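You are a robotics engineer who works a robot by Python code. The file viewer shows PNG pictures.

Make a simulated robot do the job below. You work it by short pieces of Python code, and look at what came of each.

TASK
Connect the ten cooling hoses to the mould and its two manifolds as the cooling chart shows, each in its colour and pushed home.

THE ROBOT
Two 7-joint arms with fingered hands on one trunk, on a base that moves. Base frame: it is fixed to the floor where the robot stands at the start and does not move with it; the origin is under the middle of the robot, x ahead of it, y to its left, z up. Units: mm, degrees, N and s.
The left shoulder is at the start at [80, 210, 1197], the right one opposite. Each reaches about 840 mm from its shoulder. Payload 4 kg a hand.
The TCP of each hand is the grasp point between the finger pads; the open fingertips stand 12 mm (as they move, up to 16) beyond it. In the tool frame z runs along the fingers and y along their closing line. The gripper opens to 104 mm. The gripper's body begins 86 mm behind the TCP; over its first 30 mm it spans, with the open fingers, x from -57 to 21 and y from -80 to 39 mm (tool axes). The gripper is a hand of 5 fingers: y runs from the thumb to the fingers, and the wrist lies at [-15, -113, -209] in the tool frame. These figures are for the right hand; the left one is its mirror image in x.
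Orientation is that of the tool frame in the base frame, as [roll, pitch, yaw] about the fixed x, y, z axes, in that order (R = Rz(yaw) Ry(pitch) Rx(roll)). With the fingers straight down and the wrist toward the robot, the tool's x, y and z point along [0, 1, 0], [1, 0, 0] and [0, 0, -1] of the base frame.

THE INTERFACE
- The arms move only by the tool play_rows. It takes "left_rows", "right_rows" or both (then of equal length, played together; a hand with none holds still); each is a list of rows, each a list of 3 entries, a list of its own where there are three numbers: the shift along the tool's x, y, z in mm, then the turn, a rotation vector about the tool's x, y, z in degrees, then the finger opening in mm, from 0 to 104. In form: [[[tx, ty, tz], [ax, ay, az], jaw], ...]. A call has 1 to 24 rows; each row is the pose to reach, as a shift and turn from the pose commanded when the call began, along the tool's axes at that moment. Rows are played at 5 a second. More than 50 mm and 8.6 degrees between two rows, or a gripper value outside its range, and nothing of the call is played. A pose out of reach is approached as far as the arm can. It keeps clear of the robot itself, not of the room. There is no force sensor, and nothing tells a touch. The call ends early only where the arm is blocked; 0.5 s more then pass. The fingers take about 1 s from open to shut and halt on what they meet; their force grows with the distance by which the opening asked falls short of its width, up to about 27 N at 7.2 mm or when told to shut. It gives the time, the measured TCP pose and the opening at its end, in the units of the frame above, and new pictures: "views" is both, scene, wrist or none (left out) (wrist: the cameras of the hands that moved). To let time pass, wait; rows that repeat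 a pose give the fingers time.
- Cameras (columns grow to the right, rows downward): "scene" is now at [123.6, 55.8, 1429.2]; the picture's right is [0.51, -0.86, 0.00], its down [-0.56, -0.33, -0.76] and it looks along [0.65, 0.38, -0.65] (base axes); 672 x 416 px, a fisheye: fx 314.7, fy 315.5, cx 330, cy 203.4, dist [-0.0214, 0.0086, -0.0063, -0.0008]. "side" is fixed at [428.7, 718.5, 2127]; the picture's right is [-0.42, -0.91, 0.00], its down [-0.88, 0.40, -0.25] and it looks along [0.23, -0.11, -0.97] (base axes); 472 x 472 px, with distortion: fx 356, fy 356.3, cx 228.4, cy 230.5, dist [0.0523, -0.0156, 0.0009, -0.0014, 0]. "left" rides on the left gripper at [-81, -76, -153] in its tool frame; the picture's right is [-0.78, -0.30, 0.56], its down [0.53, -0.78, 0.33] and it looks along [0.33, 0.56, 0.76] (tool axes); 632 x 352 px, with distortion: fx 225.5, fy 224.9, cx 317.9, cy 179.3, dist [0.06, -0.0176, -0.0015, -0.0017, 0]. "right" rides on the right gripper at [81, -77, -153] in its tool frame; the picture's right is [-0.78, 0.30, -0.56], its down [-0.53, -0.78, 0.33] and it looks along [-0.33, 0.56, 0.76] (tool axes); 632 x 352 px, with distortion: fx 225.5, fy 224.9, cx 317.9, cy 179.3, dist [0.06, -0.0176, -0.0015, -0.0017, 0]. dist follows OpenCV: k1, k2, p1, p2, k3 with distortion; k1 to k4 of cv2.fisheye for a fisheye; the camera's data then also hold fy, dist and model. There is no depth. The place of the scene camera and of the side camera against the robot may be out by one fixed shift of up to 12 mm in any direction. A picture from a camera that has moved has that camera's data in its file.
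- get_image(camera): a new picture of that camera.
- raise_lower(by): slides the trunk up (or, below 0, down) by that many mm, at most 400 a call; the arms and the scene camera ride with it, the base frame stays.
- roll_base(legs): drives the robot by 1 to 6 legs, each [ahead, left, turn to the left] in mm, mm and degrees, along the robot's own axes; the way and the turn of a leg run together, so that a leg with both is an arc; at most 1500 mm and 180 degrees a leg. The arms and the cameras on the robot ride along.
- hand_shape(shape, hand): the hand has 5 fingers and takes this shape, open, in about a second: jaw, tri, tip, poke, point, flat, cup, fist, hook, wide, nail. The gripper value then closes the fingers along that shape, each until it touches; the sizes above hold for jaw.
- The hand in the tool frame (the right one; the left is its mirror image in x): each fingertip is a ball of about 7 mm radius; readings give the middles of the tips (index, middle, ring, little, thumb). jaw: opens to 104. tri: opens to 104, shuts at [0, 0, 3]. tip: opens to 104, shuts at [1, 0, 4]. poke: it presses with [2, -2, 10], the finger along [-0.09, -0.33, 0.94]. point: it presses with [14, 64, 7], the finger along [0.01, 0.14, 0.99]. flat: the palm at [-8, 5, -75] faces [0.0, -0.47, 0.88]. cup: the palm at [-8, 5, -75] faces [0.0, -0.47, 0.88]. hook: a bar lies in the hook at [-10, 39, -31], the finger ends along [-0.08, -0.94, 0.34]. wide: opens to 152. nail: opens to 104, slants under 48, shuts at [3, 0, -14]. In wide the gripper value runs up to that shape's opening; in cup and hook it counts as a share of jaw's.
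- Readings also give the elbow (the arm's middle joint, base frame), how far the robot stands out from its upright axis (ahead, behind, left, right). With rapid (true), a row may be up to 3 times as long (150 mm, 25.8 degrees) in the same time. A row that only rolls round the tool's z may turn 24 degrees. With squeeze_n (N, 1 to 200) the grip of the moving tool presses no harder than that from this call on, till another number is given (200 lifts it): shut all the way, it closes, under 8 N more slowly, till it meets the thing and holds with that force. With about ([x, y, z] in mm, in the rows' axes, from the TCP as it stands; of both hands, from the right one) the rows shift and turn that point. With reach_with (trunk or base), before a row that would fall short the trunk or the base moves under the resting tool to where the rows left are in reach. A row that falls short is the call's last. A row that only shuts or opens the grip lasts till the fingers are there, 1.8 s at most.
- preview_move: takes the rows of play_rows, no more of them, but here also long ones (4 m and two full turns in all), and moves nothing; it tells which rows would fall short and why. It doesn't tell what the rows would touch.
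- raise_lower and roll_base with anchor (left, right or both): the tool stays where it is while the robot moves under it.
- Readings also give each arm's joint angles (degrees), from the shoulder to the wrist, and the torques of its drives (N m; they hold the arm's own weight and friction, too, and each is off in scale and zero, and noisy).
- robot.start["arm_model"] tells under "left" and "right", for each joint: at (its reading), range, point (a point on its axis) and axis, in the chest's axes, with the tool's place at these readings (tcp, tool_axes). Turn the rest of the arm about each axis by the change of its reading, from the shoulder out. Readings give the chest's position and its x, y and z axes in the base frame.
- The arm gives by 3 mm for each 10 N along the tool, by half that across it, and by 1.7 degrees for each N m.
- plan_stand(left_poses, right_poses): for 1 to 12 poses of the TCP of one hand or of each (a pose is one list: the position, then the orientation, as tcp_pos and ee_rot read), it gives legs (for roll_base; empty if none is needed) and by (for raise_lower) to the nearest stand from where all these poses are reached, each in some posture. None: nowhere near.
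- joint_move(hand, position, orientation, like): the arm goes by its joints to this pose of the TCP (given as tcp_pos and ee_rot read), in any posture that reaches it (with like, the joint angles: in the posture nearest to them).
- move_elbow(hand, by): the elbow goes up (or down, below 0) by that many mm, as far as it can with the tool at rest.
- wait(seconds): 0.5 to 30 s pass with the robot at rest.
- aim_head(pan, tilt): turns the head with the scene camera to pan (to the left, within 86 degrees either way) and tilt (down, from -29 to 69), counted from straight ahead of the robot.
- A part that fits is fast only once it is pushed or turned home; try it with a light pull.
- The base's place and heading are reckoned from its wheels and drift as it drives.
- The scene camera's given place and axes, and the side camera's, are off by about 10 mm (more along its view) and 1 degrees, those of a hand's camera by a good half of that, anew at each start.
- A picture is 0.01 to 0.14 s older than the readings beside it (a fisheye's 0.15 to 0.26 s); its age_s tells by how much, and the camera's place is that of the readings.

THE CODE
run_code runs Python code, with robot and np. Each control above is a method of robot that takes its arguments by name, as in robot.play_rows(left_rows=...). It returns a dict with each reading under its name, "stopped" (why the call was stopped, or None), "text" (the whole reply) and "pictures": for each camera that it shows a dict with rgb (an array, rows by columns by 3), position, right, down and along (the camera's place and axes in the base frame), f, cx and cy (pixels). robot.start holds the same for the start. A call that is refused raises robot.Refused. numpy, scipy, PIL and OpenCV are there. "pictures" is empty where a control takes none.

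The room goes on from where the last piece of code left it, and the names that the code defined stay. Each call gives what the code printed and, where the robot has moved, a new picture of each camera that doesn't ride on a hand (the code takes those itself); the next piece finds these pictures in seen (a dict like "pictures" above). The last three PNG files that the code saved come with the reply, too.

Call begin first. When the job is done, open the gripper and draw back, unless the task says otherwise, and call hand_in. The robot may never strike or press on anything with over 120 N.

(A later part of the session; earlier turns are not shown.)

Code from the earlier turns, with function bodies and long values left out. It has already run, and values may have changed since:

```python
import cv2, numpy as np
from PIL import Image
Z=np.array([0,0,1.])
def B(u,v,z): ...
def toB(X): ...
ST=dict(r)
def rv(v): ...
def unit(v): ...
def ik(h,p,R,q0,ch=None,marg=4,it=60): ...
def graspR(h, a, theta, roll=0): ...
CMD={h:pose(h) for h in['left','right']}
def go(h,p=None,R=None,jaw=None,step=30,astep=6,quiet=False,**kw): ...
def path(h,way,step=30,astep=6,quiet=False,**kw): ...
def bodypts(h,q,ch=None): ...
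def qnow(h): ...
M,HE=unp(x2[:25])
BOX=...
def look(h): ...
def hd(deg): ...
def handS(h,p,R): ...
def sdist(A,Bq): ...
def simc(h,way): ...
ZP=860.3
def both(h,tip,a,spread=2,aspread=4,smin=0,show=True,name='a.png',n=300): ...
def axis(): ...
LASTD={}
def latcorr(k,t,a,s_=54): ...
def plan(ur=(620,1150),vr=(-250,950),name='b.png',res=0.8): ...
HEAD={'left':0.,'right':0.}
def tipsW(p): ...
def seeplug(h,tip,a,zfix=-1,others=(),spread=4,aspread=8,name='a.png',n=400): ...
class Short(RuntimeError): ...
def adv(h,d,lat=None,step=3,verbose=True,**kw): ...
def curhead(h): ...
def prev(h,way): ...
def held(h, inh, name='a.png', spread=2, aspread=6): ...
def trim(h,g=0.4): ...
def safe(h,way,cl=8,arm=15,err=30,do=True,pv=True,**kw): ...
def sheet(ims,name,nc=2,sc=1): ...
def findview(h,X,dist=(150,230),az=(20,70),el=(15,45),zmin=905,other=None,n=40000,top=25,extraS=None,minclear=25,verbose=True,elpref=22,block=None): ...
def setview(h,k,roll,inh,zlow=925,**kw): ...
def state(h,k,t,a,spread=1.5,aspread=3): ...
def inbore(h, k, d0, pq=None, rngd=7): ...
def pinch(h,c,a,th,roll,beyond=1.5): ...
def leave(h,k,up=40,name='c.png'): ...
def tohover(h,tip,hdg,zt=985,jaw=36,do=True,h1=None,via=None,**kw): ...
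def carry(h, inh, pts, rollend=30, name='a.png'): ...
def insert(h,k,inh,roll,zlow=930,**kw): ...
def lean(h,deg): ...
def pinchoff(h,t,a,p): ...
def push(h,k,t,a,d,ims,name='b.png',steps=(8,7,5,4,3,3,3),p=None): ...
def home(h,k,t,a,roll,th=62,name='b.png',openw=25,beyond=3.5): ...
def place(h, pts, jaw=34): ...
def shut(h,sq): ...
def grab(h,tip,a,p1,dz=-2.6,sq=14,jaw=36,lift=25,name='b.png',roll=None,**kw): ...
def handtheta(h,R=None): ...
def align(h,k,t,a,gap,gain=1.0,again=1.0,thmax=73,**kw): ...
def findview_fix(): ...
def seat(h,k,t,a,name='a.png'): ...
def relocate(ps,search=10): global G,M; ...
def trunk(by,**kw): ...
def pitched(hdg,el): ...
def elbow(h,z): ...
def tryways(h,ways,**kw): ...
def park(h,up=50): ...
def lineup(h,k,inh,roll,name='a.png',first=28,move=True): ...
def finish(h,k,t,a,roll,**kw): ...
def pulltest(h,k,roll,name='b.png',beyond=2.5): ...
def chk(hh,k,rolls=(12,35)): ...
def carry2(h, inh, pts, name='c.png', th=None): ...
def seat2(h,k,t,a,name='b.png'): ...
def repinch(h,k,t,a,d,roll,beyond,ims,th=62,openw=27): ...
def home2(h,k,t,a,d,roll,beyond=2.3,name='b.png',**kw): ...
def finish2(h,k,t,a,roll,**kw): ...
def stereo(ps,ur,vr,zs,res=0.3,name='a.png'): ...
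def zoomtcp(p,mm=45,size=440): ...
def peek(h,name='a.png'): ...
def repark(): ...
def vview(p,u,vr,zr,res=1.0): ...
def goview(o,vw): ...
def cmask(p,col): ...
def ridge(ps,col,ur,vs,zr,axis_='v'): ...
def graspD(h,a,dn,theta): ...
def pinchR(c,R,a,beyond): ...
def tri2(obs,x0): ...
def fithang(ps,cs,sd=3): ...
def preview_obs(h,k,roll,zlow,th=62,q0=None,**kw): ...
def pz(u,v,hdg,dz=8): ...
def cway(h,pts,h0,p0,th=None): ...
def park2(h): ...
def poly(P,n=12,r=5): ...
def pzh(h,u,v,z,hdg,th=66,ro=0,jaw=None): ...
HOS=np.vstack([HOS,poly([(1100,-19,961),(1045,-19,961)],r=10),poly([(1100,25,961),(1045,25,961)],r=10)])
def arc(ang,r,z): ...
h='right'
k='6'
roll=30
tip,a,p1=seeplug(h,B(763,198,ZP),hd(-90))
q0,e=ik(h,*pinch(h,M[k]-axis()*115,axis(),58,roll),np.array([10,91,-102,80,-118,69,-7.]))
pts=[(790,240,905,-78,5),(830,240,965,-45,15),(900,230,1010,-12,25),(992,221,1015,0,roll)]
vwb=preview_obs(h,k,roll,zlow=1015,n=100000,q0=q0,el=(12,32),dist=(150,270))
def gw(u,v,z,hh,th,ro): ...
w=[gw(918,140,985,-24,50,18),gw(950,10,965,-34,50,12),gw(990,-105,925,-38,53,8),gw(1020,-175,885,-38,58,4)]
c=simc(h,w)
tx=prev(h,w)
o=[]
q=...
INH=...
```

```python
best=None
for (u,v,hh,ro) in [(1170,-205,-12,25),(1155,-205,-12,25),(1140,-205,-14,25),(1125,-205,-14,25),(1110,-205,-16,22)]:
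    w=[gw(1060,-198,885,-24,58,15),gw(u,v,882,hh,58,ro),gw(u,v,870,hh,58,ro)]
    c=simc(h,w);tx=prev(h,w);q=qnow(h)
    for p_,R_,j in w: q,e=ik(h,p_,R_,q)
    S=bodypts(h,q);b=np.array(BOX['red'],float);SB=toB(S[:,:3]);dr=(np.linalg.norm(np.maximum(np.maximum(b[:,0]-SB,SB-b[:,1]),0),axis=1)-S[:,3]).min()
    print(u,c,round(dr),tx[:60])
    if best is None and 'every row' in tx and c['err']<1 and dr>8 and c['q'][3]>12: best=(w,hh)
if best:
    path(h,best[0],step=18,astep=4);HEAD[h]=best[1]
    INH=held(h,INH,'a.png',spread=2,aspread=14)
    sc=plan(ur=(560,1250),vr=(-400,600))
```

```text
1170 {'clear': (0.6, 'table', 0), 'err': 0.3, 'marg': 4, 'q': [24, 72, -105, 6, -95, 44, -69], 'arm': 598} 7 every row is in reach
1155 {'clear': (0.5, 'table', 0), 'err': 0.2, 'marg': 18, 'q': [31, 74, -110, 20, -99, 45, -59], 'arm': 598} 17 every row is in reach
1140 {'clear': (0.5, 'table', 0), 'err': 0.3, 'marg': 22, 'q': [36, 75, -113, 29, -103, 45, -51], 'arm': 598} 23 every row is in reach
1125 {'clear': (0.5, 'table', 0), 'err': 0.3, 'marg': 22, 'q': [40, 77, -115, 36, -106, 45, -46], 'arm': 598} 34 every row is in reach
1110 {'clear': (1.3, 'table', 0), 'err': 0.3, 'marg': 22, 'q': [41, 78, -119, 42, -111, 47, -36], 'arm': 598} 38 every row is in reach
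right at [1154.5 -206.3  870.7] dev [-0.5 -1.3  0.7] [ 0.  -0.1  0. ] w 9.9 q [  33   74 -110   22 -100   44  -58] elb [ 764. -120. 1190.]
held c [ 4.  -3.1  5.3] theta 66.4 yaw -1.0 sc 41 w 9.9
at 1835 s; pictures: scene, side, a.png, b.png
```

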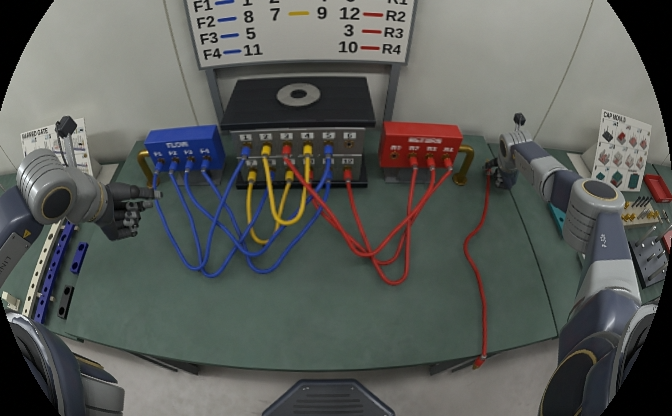

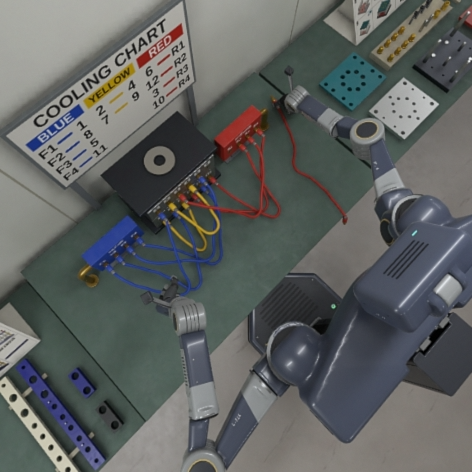

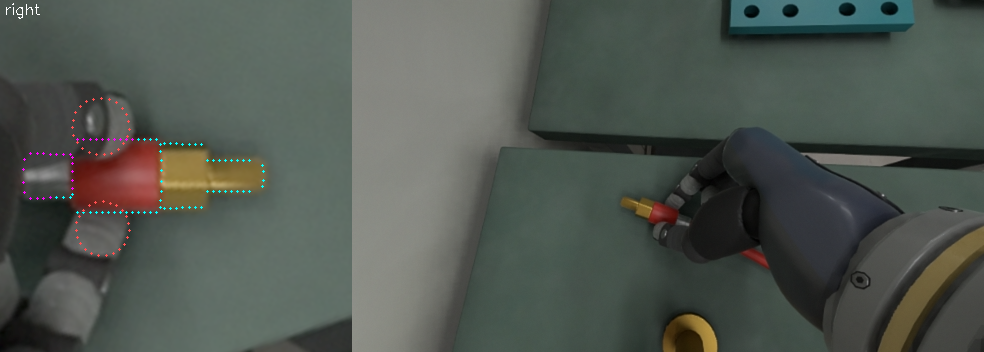

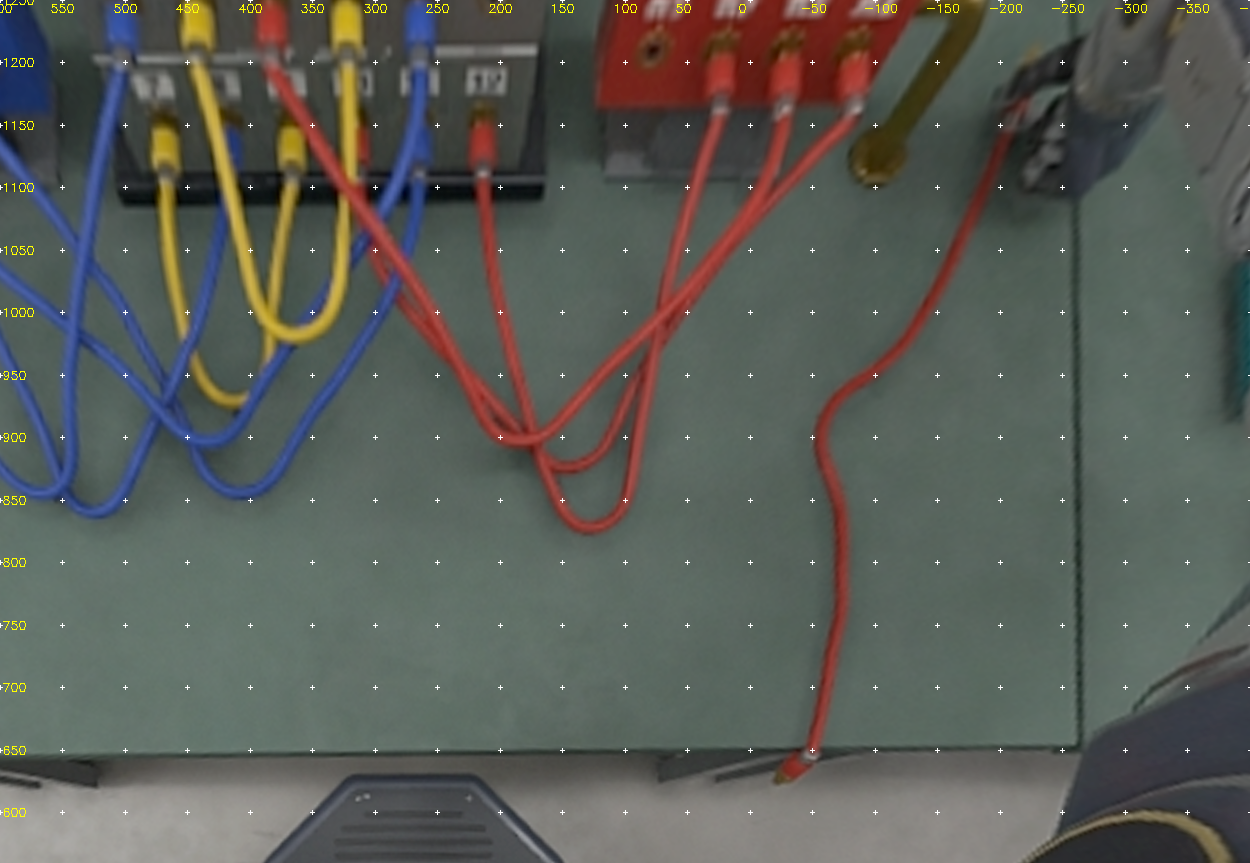

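```python
TQ=np.array(ST[h+'_joint torques'])
w=[gw(1160,-205,920,-14,54,25),gw(1168,-205,975,-15,50,25)]
c=simc(h,w);tx=prev(h,w);print(c,tx)
assert 'every row' in tx
path(h,w,step=18,astep=4)
INH=held(h,INH,'a.png',spread=2,aspread=14)
sc=plan(ur=(560,1250),vr=(-400,300))
```

```text
{'clear': (14.6, 'red', 13), 'err': 0.0, 'marg': 25, 'q': [38, 86, -113, 39, -106, 50, -38], 'arm': 679} every row is in reach
right at [1166.9 -205.8  976.5] dev [-1.1 -0.8  1.5] [0.1 0.1 0.2] w 11.4 q [  39   87 -113   41 -106   50  -37] elb [ 750. -150. 1256.]
held c [ 3.7 -2.5  6.3] theta 63.9 yaw -4.5 sc 40 w 11.4
at 1837 s; pictures: scene, side, a.png, b.png
```

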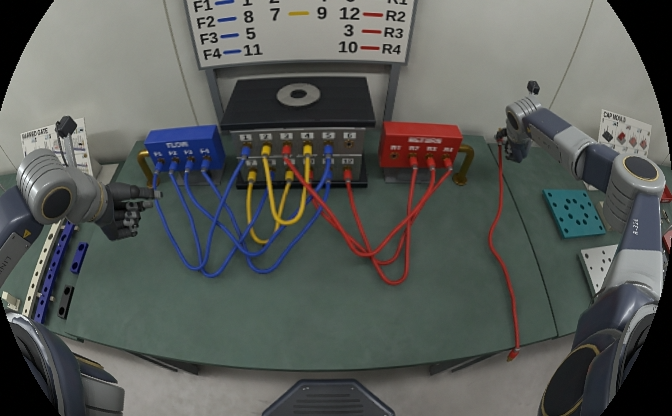

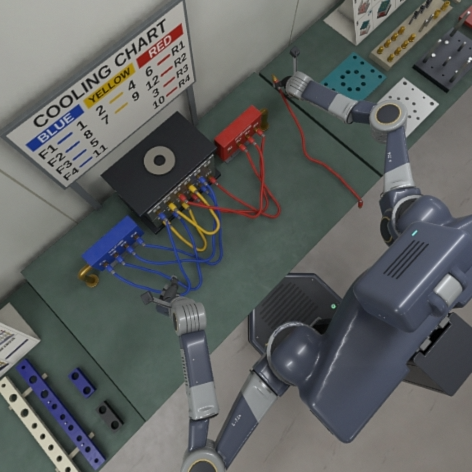

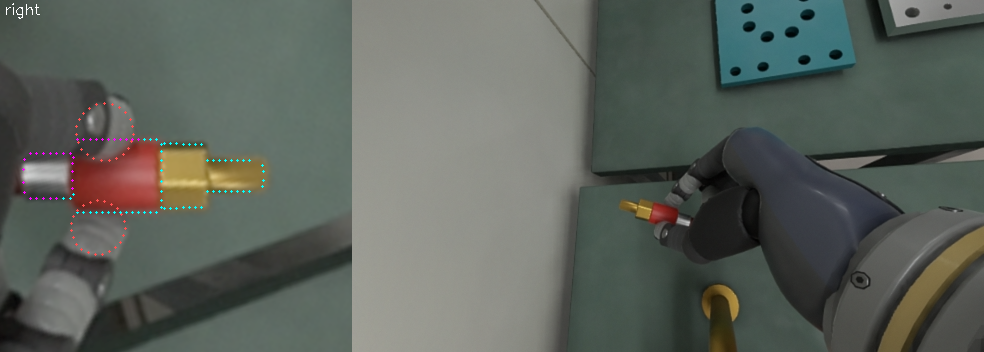

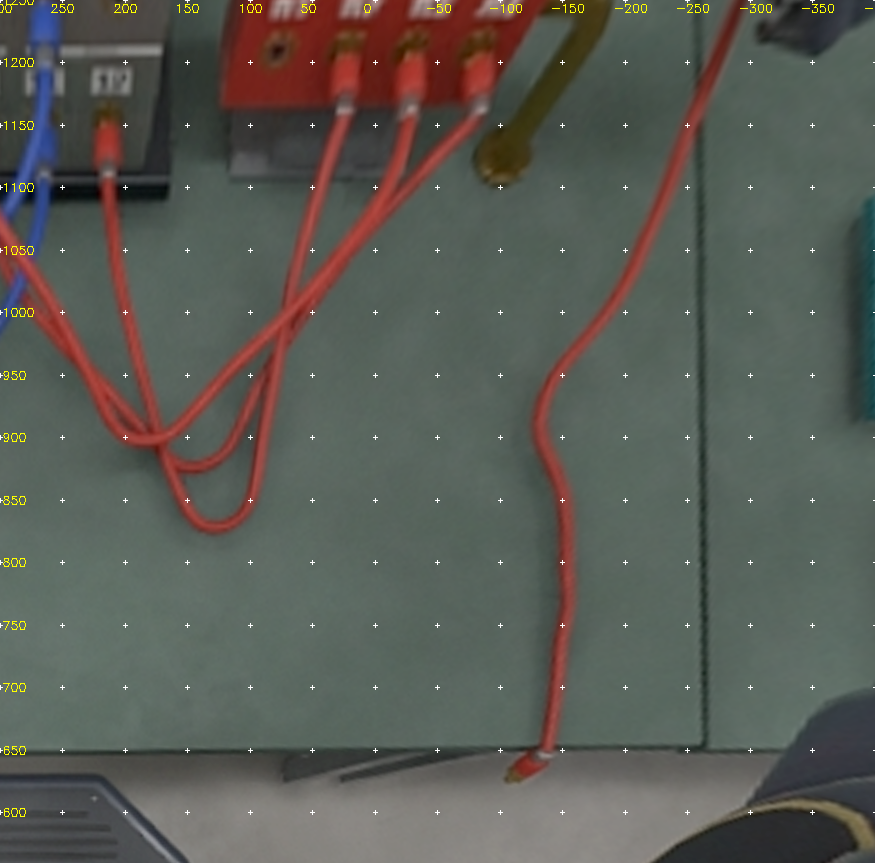

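```python
w=[gw(1188,-200,1022,-10,48,25)]
tx=prev(h,w);print(simc(h,w),tx);assert 'every row' in tx
path(h,w,step=14,astep=4)
INH=held(h,INH,'a.png',spread=2,aspread=14)
sc=plan(ur=(560,1250),vr=(-400,300))
```

```text
{'clear': (44.6, 'red', 3), 'err': 0.0, 'marg': 34, 'q': [38, 90, -110, 38, -103, 50, -45], 'arm': 683} every row is in reach
right at [1187.2 -200.4 1024.6] dev [-0.8 -0.4  2.6] [-0.1 -0.1  0. ] w 11.5 q [  39   90 -110   40 -103   50  -45] elb [ 751. -149. 1275.]
held c [ 5.2 -2.   6.3] theta 66.7 yaw -1.3 sc 40 w 11.5
at 1838 s; pictures: scene, side, a.png, b.png
```

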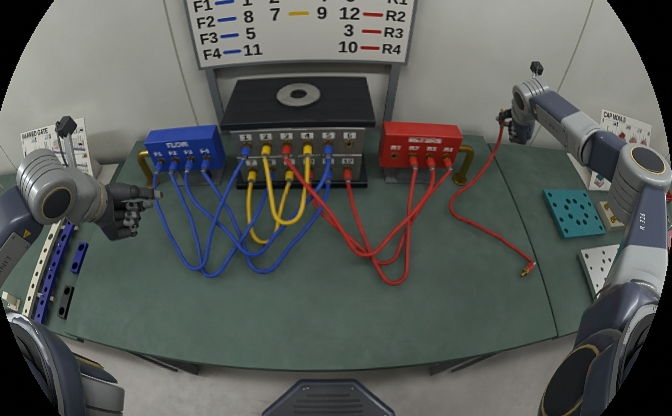

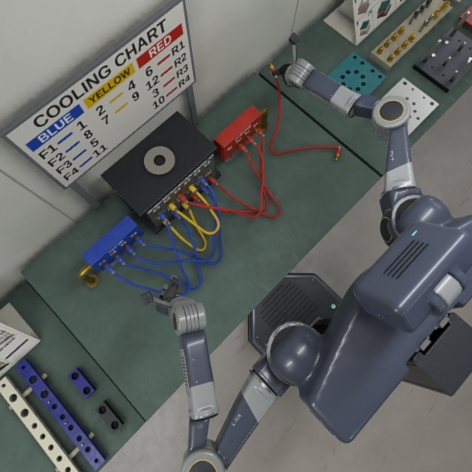

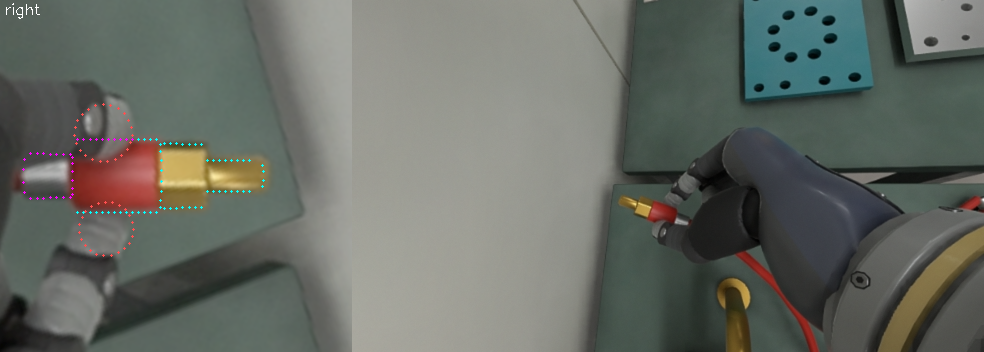

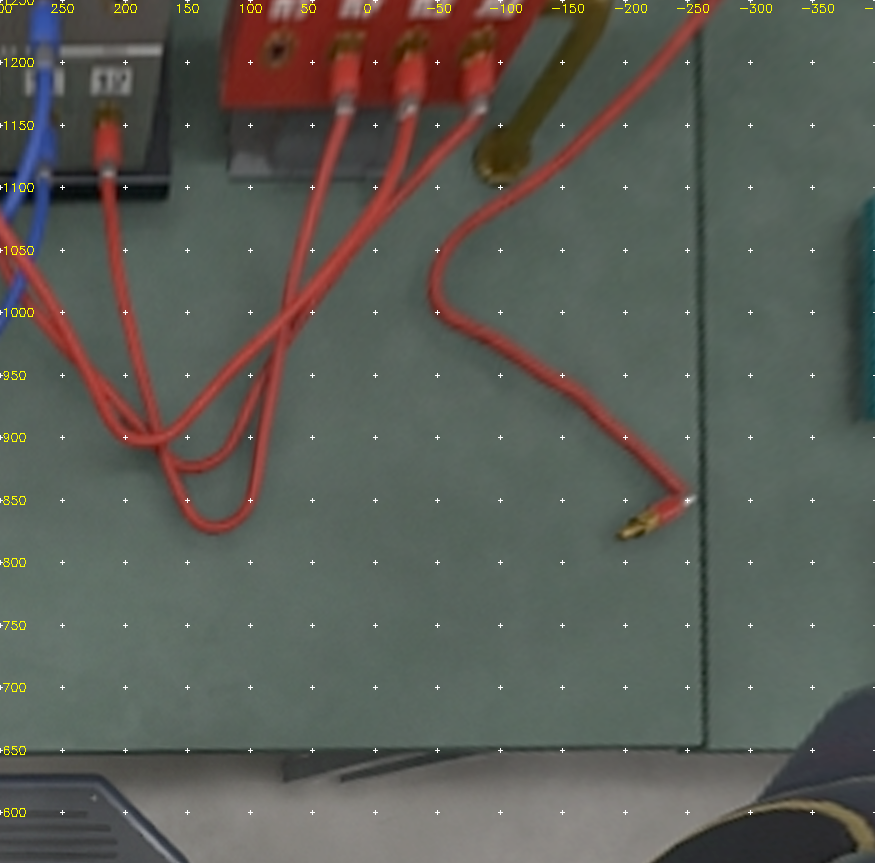

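```python
k='R1';roll=12
w=[gw(1100,-180,1000,-8,50,20),gw(1010,-130,975,-8,54,15),gw(985,-70,985,-8,56,12)]
c=simc(h,w);tx=prev(h,w);print(c,tx);assert 'every row' in tx and c['clear'][0]>10
path(h,w,step=22,astep=5);HEAD[h]=-8
INH=held(h,INH,'a.png',spread=2,aspread=14)
sc=plan(ur=(560,1250),vr=(-400,400))
q0,e=ik(h,*pinch(h,M[k]-axis()*115,axis(),58,roll),np.array([20,95,-115,90,-120,75,-5.]))
vw=preview_obs(h,k,roll,zlow=985,n=60000,q0=q0,el=(12,32),dist=(150,300))
```

```text
{'clear': (24.2, 'red', 3), 'err': 0.0, 'marg': 23, 'q': [48, 101, -121, 100, -125, 72, -1], 'arm': 509} every row is in reach
right at [983.4 -69.5 987.1] dev [-1.6  0.5  2.1] [-0.2  0.  -0.2] w 12.5 q [  49  101 -121  101 -125   73   -1] elb [ 708. -179. 1335.]
held c [ 5.  -2.6  5.4] theta 75.1 yaw -0.2 sc 44 w 12.5
view: tcp [ 916.  191. 1006.] cam [ 970.  359. 1074.] d 295 el 23 q [ 27.  68. -85.  85. -79.  65.   8.] 8120 6
at 1841 s; pictures: scene, side, a.png, b.png
```

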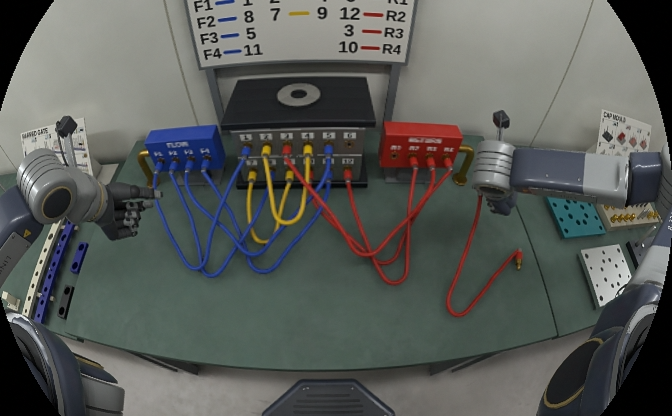

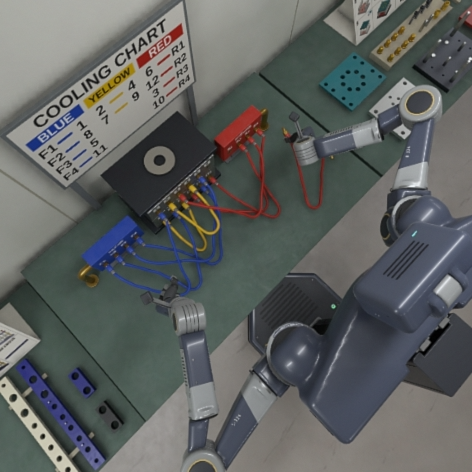

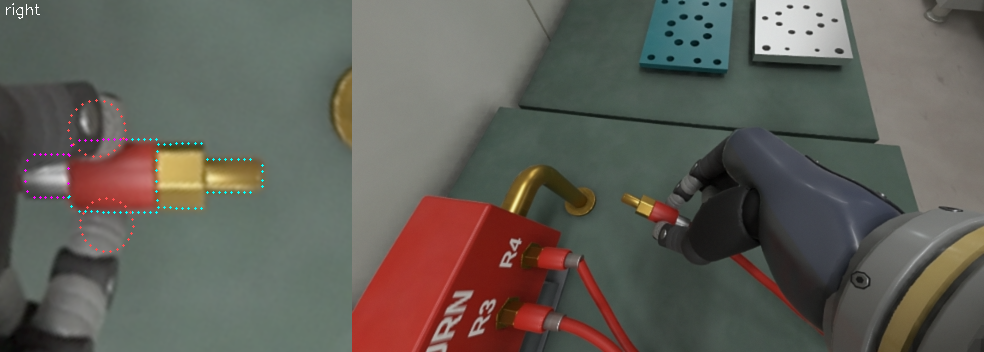

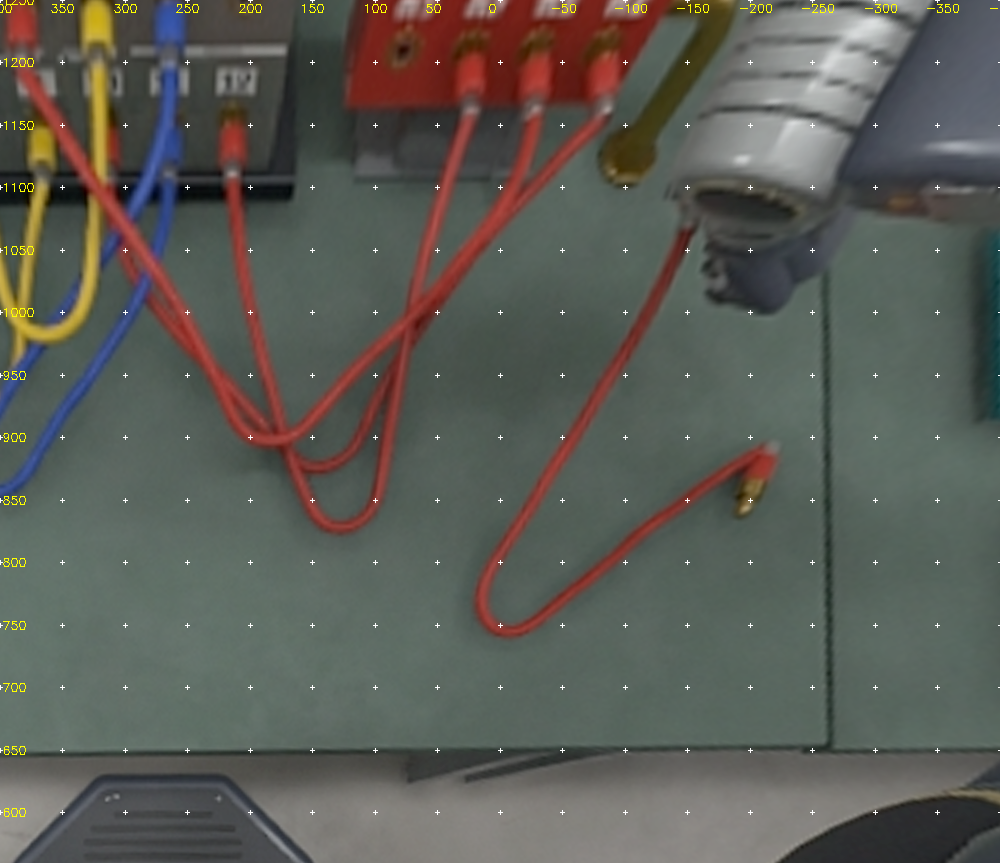

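```python
HOS2=np.vstack([poly([(1100,313,996),(1040,313,996),(930,330,965),(900,360,950),(930,390,960),(1040,405,992),(1100,405,996)]),poly([(1100,267,996),(1040,267,996),(960,295,935),(900,350,875)]),poly([(1050,359,996),(1000,315,990),(950,255,945),(890,185,900)])])
qv,e=ik('left',*vw,qnow('left'),marg=10,it=25);dd=sdist(bodypts('left',qv),HOS2);print('observer to hoses',round(dd,1))
assert dd>-2
INH=carry2(h,INH,[(978,10,1000,-6,12),(980,80,998,-2,12),(998,111,982,0,12)])
goview('left',vw)
t,a=lineup(h,k,INH,roll)
```

```text
observer to hoses 62.3
right at [998.7 111.1 981.6] dev [ 0.7  0.1 -0.4] [-0.1 -0.1  0.1] w 10.8 q [  22   96 -116   94 -119   84    4] elb [ 798.  -72. 1306.]
held c [ 4.6 -2.1  6.1] theta 72.7 yaw -2.1 sc 42 w 10.8
left at [ 917.   188.5 1007.3] dev [ 1.1 -2.2  1.2] [0.2 0.  0. ] w 27.1 q [ 26  70 -85  85 -79  65   9] elb [ 768.  616. 1159.]
tip [1076.   110.1  963.8] head 0.4 pitch 2.4 sc 39 | in hand c [ 4.5 -2.2  5. ] theta 74.9 yaw -2.9 w 10.4 t 1849.0
   rel [-27.9  -1.4   2.9] 4 1
tip [1088.1  110.8  961.4] head -0.1 pitch 2.3 sc 38 | in hand c [ 4.6 -2.3  4.7] theta 75.0 yaw -2.8 w 10.4 t 1850.4
   rel [-15.8  -0.8   0.6] 4 1
tip [1098.7  112.8  960. ] head 0.8 pitch 1.6 sc 37 | in hand c [ 5.  -2.1  4.7] theta 74.5 yaw -3.4 w 10.4 t 1851.3
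   rel [-5.2  1.2 -0.9] 2 1
tip [1099.9  111.8  961.6] head 0.2 pitch 1.6 sc 36 | in hand c [ 5.2 -2.6  3.8] theta 74.6 yaw -2.8 w 10.4 t 1851.8
   rel [-4.   0.2  0.8] 1 1
Traceback (most recent call last):
  File "code289", line 6, in <module>
    t,a=lineup(h,k,INH,roll)
        ~~~~~~^^^^^^^^^^^^^^
  File "code107", line 14, in lineup
    if (not ok and el>1.4) or an>8.5 or len(q['ob'])<2: raise RuntimeError('not lined up')
                                                        ^^^^^^^^^^^^^^^^^^^^^^^^^^^^^^^^^^
RuntimeError: not lined up
at 1852 s; pictures: scene, side, c.png, a.png
```

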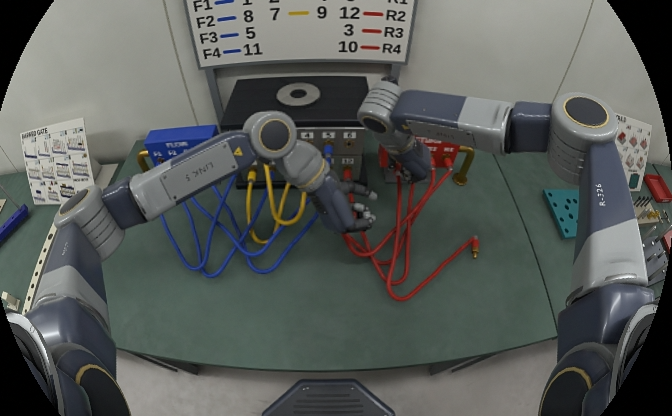

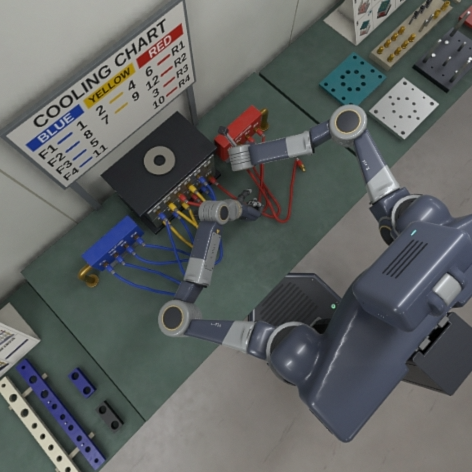

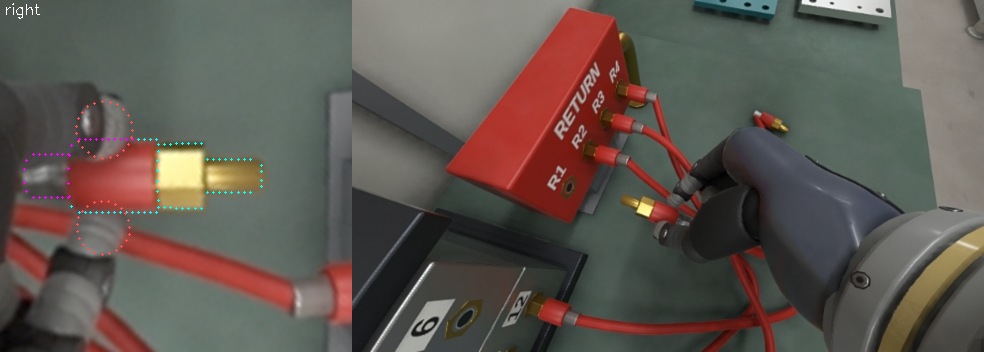

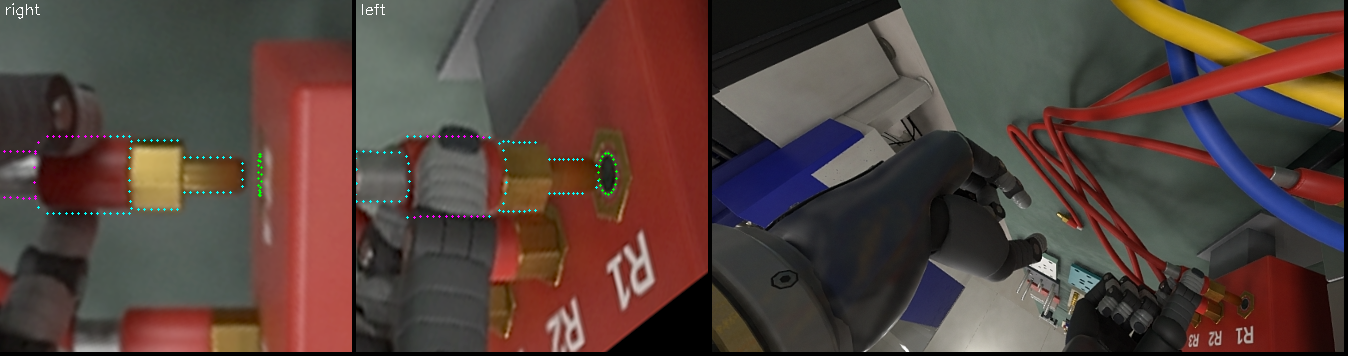

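```python
A=axis();t0=M[k]+B(-4,0.2,0.8);a0=unit(A+Z*0.028)
t,a,p,q,i1=both(h,t0,a0,spread=1,aspread=3,show=False,n=150);print(toB(t-M[k]))
t,a,d,p=seat2(h,k,t,a)
```

```text
tip [1099.9  111.8  961.6] head 0.5 pitch 1.7 sc 36 | in hand c [ 5.2 -2.5  3.8] theta 74.7 yaw -3.1 w 10.4 t 1851.8
[-4.   0.3  0.7]
  R1 depth 4.6 head -1.9 pitch 1.7 sc 0.39 marks 0 0 dev [-1.6 -1.  -0.2] w 10.4
     grip [40.  -0.   2.2 13.8]
  R1 depth 7.6 head -0.6 pitch -1.1 sc 0.37 marks 0 0 dev [-3.1 -1.3  0.2] w 10.8
     grip [40.4  1.3  2.8 13.7]
at 1854 s; pictures: scene, side, b.png
```

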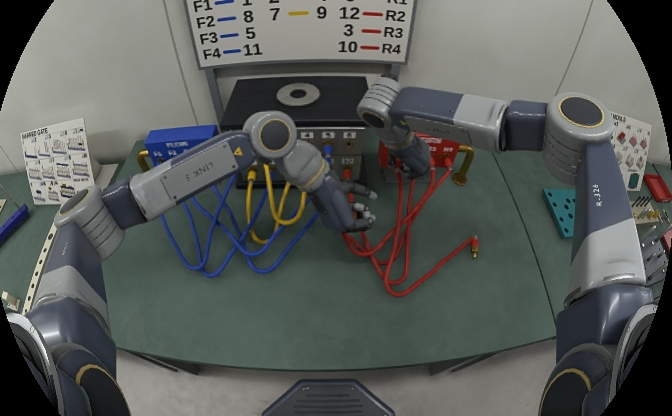

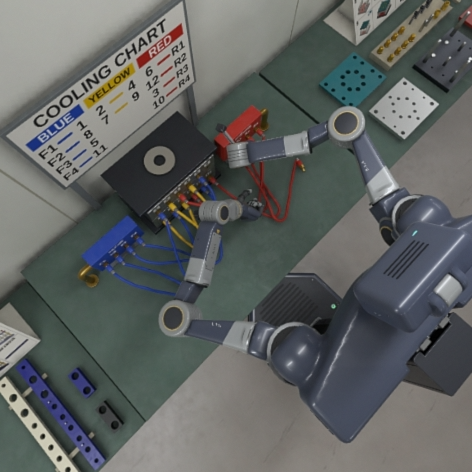

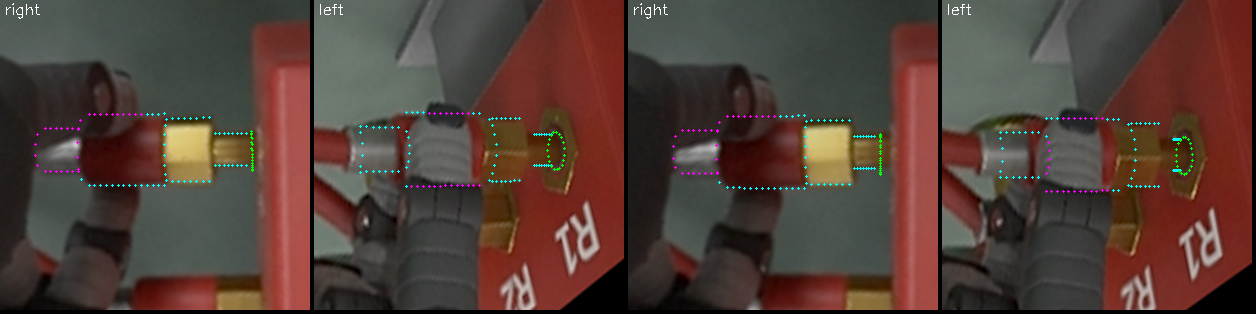

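```python
print(LASTD)
p=look('right');q=look('left');print(p['d'],q['d'])
Image.fromarray(np.hstack([cv2.resize(p['rgb'],None,fx=1.5,fy=1.5),cv2.resize(q['rgb'],None,fx=1.5,fy=1.5)])).save('a.png')
```

```text
{'right': ((array([953.9, 464.1, 962.3]), array([[ 0.9,  0.3,  0.2],
       [ 0.2, -0.9,  0.3],
       [ 0.3, -0.2, -0.9]])), array([ 0.4,  0.1, -0.8,  0.2,  0.1, -0.2]))}
[ 0.4  0.1 -0.8  0.2  0.1 -0.2] [ 0.5 -0.9  0.7  0.1  0.   0. ]
at 1854 s; pictures: a.png
```

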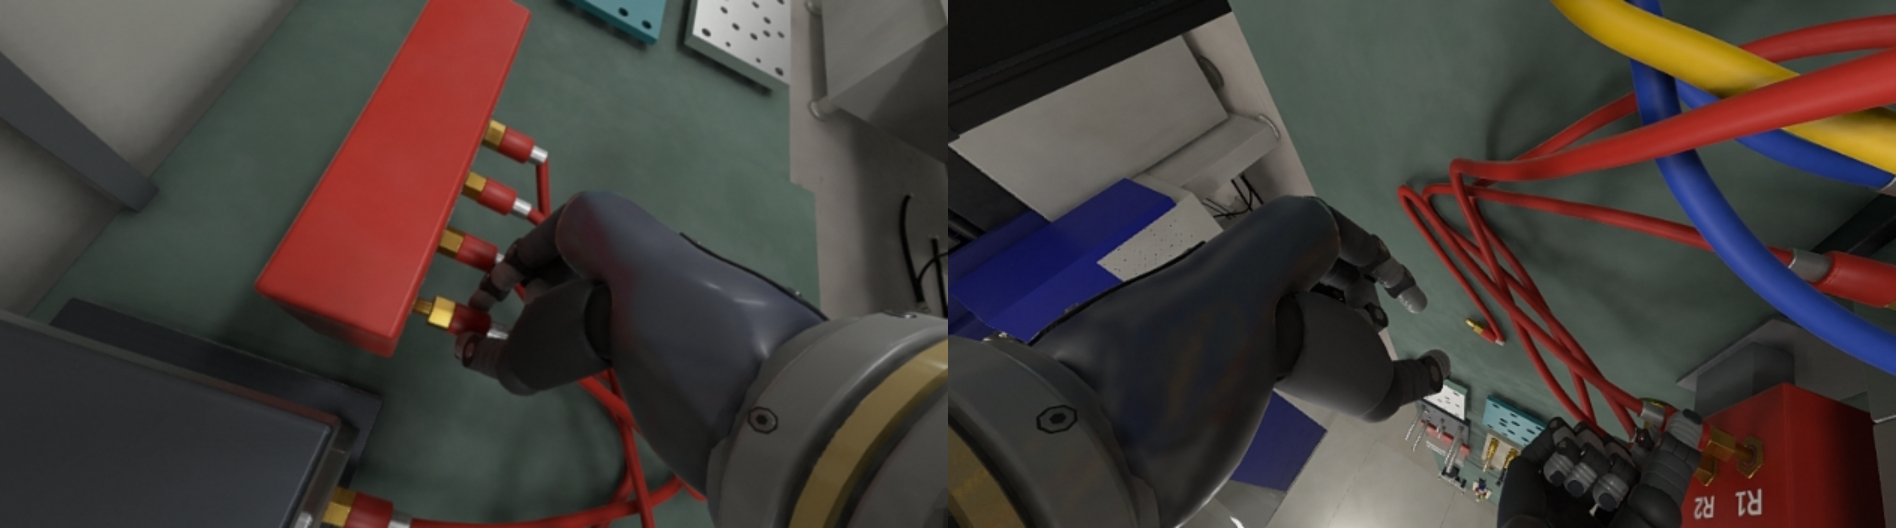

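```python
o='left'
cp=q['position'];ax=q['right']
done=False
for ang in(12,9,7):
    # turn so that the view axis moves toward the picture's down
    Rr=rv(unit(np.cross(q['along'],q['down']))*ang)
    for sh in(B(0,0,0),B(-10,15,0),B(-15,30,0)):
        pn=cp+Rr@(CMD[o][0]-cp)+sh;Rn=Rr@CMD[o][1]
        c=simc(o,[(pn,Rn,None)])
        qq,e=ik(h,*pinch(h,M[k]-A*43,A,62,roll),qnow(h));d2=sdist(handS(o,pn,Rn),bodypts(h,qq))
        print(ang,toB(pn).round(),c,round(d2))
        if c['arm']>22 and d2>22 and c['clear'][0]>20 and c['err']<1: done=True;break
    if done: break
if done:
    go(o,pn,Rn,step=25,astep=6,quiet=True)
    LASTD.pop('right',None)
    t,a,d,i,p=inbore(h,k,5,rngd=4);sheet(i,'b.png',2);print(np.round(pinchoff(h,t,a,p),1))
```

```text
12 [ 933.  176. 1039.] {'clear': (95.3, 'mtop', 15), 'err': 0.0, 'marg': 53, 'q': [28, 65, -81, 86, -76, 59, 9], 'arm': 44} 11
12 [ 923.  191. 1039.] {'clear': (100.3, 'mtop', 15), 'err': 0.0, 'marg': 53, 'q': [32, 65, -82, 89, -76, 60, 9], 'arm': 57} 25
  R1 depth 5.0 head 1.0 pitch 1.6 sc 0.43 marks 0 2 dev [-2.5 -0.8 -0.3] w 11.1
[39.  -0.8  1.4 13.3]
at 1855 s; pictures: scene, side, b.png
```

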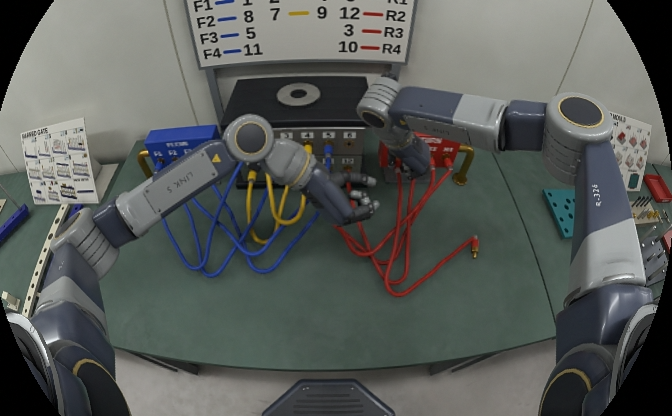

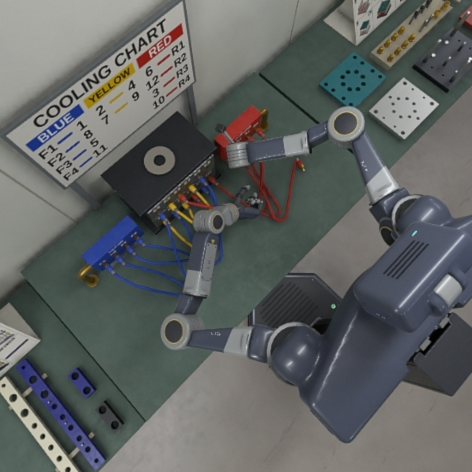

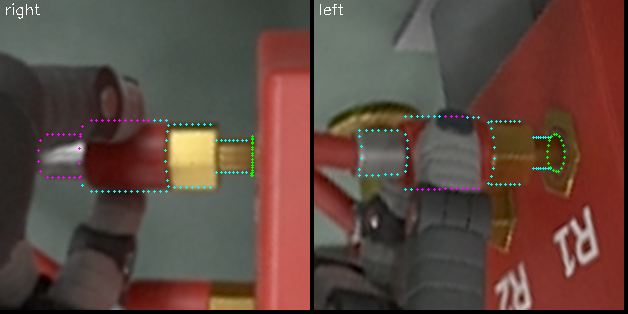

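```python
ims=[]
for st in(3,2.5,2.5):
    adv(h,st,np.clip(latcorr(k,t,a,39)*0.6,-2,2),verbose=False);LASTD.pop('right',None)
    t,a,d,i,p=inbore(h,k,6.5,rngd=4);ims+=i
    s_,be,yo,gp=pinchoff(h,t,a,p);print('     grip',np.round([s_,be,yo,gp],1))
    if d>7.6 or be<-5 or s_<31: break
sheet(ims,'b.png',6)
```

```text
R1 depth 8.8 head -0.3 pitch -0.7 sc 0.47 marks 0 2 dev [-2.7 -2.1  0. ] w 11.1
     grip [40.  -0.3  2.2 13.3]
at 1856 s; pictures: scene, side, b.png
```

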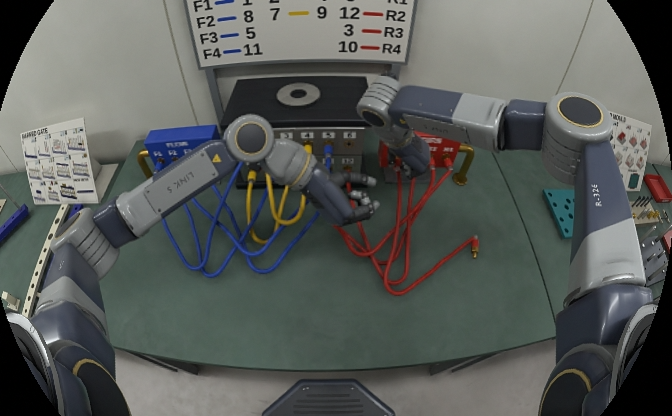

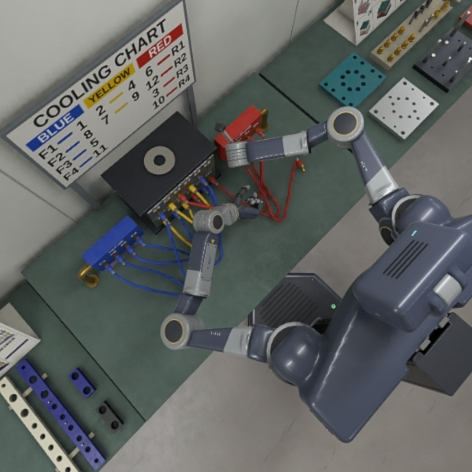

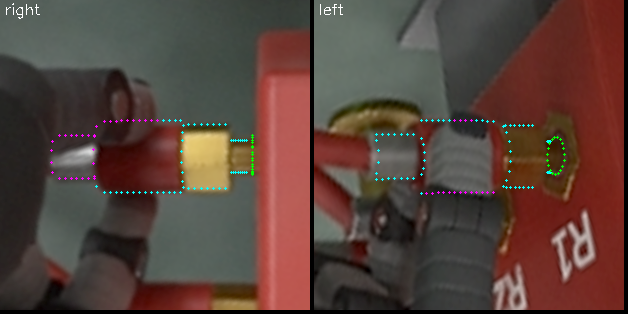

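```python
t,a,d=home2(h,k,t,a,8.0,roll);leave(h,k)
```

```text
R1 depth 8.5 head 1.1 pitch 4.7 sc 0.56 marks 0 2 dev [ 0.1 -0.2  0.6] w 27.2
  R1 depth 7.9 head -1.2 pitch 2.1 sc 0.57 marks 4 4 dev [-0.8 -1.   0.9] w 24.8
  R1 depth 7.7 head -1.1 pitch 2.3 sc 0.59 marks 4 4 dev [-1.4 -2.   1.2] w 3.4
     pinch [55.9  2.8  1.3  6.7]
  R1 depth 7.9 head -0.5 pitch 3.4 sc 0.61 marks 4 4 dev [-5.8 -0.7 -1.4] w 3.2
     pinch [55.4  3.1  1.1  6.7]
  R1 depth 8.9 head 1.8 pitch 3.2 sc 0.59 marks 4 4 dev [-7.1 -1.2 -1. ] w 3.2
     pinch [53.5  3.   0.5  6.2]
  R1 depth 9.4 head 0.6 pitch -2.3 sc 0.56 marks 4 4 dev [-10.5  -2.   -1.4] w 2.9
     pinch [51.6  4.4  2.1  7.8]
  R1 depth 14.0 head 2.2 pitch 1.2 sc 0.50 marks 4 3 dev [-9.1 -2.5 -1.9] w 2.9
     pinch [52.   3.9  0.7  5.8]
  R1 depth 14.0 head 1.9 pitch 0.9 sc 0.49 marks 4 3 dev [-11.3  -2.2  -1.7] w 2.9
  R1 depth 13.9 head -1.0 pitch -2.2 sc 0.50 marks 4 4 dev [ 4.   1.1 -0.4] w 2.8
  pull [-10.2  -0.6   0. ]
  R1 depth 13.9 head -0.2 pitch -1.6 sc 0.51 marks 4 2 dev [-0.7  0.3  0.5] w 24.9
at 1870 s; pictures: scene, side, b.png, c.png
```

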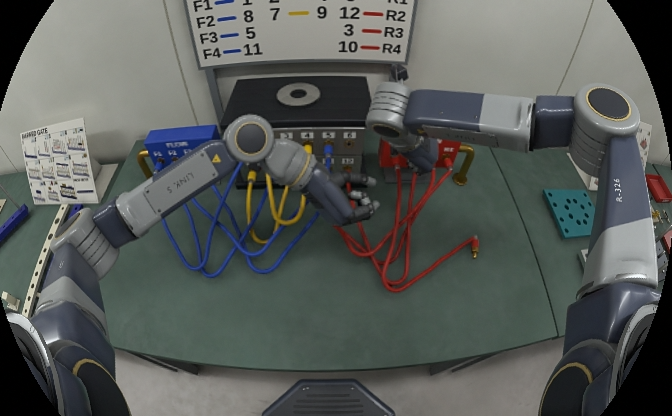

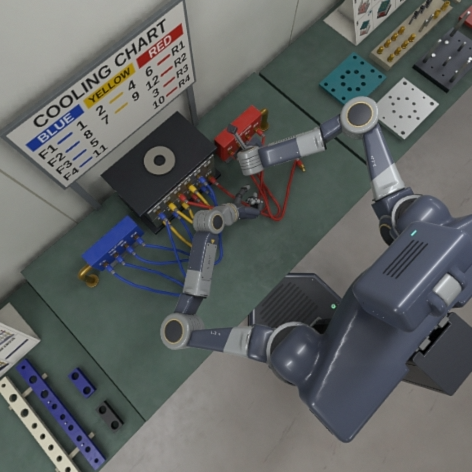

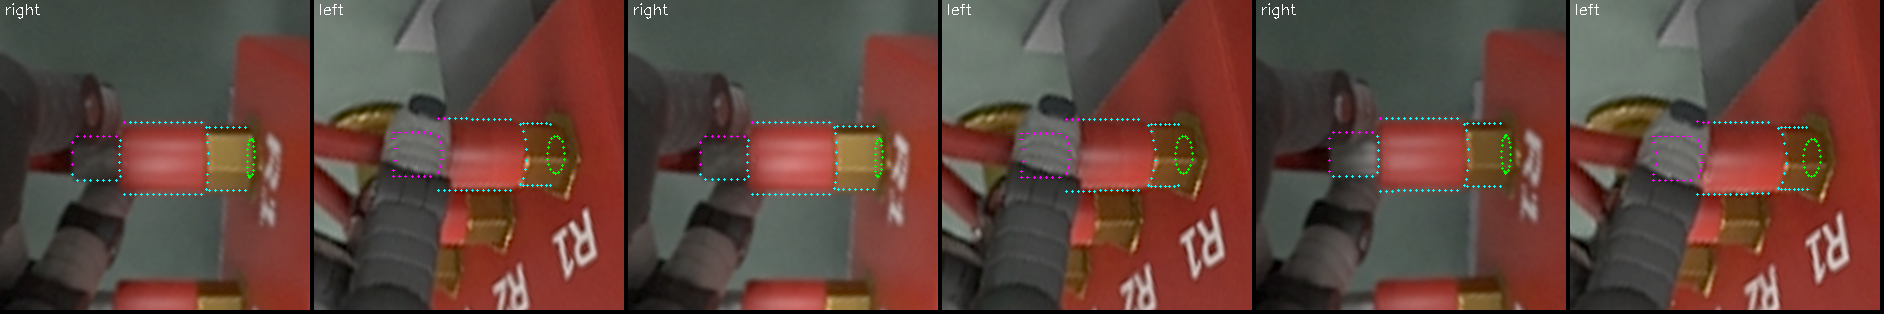

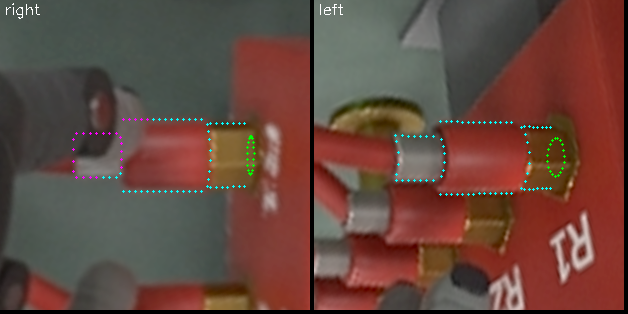

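```python
park2('left');park2('right');sc=plan(ur=(640,1150),vr=(-300,450),res=0.5)
```

```text
at 1877 s; pictures: scene, side, b.png
```

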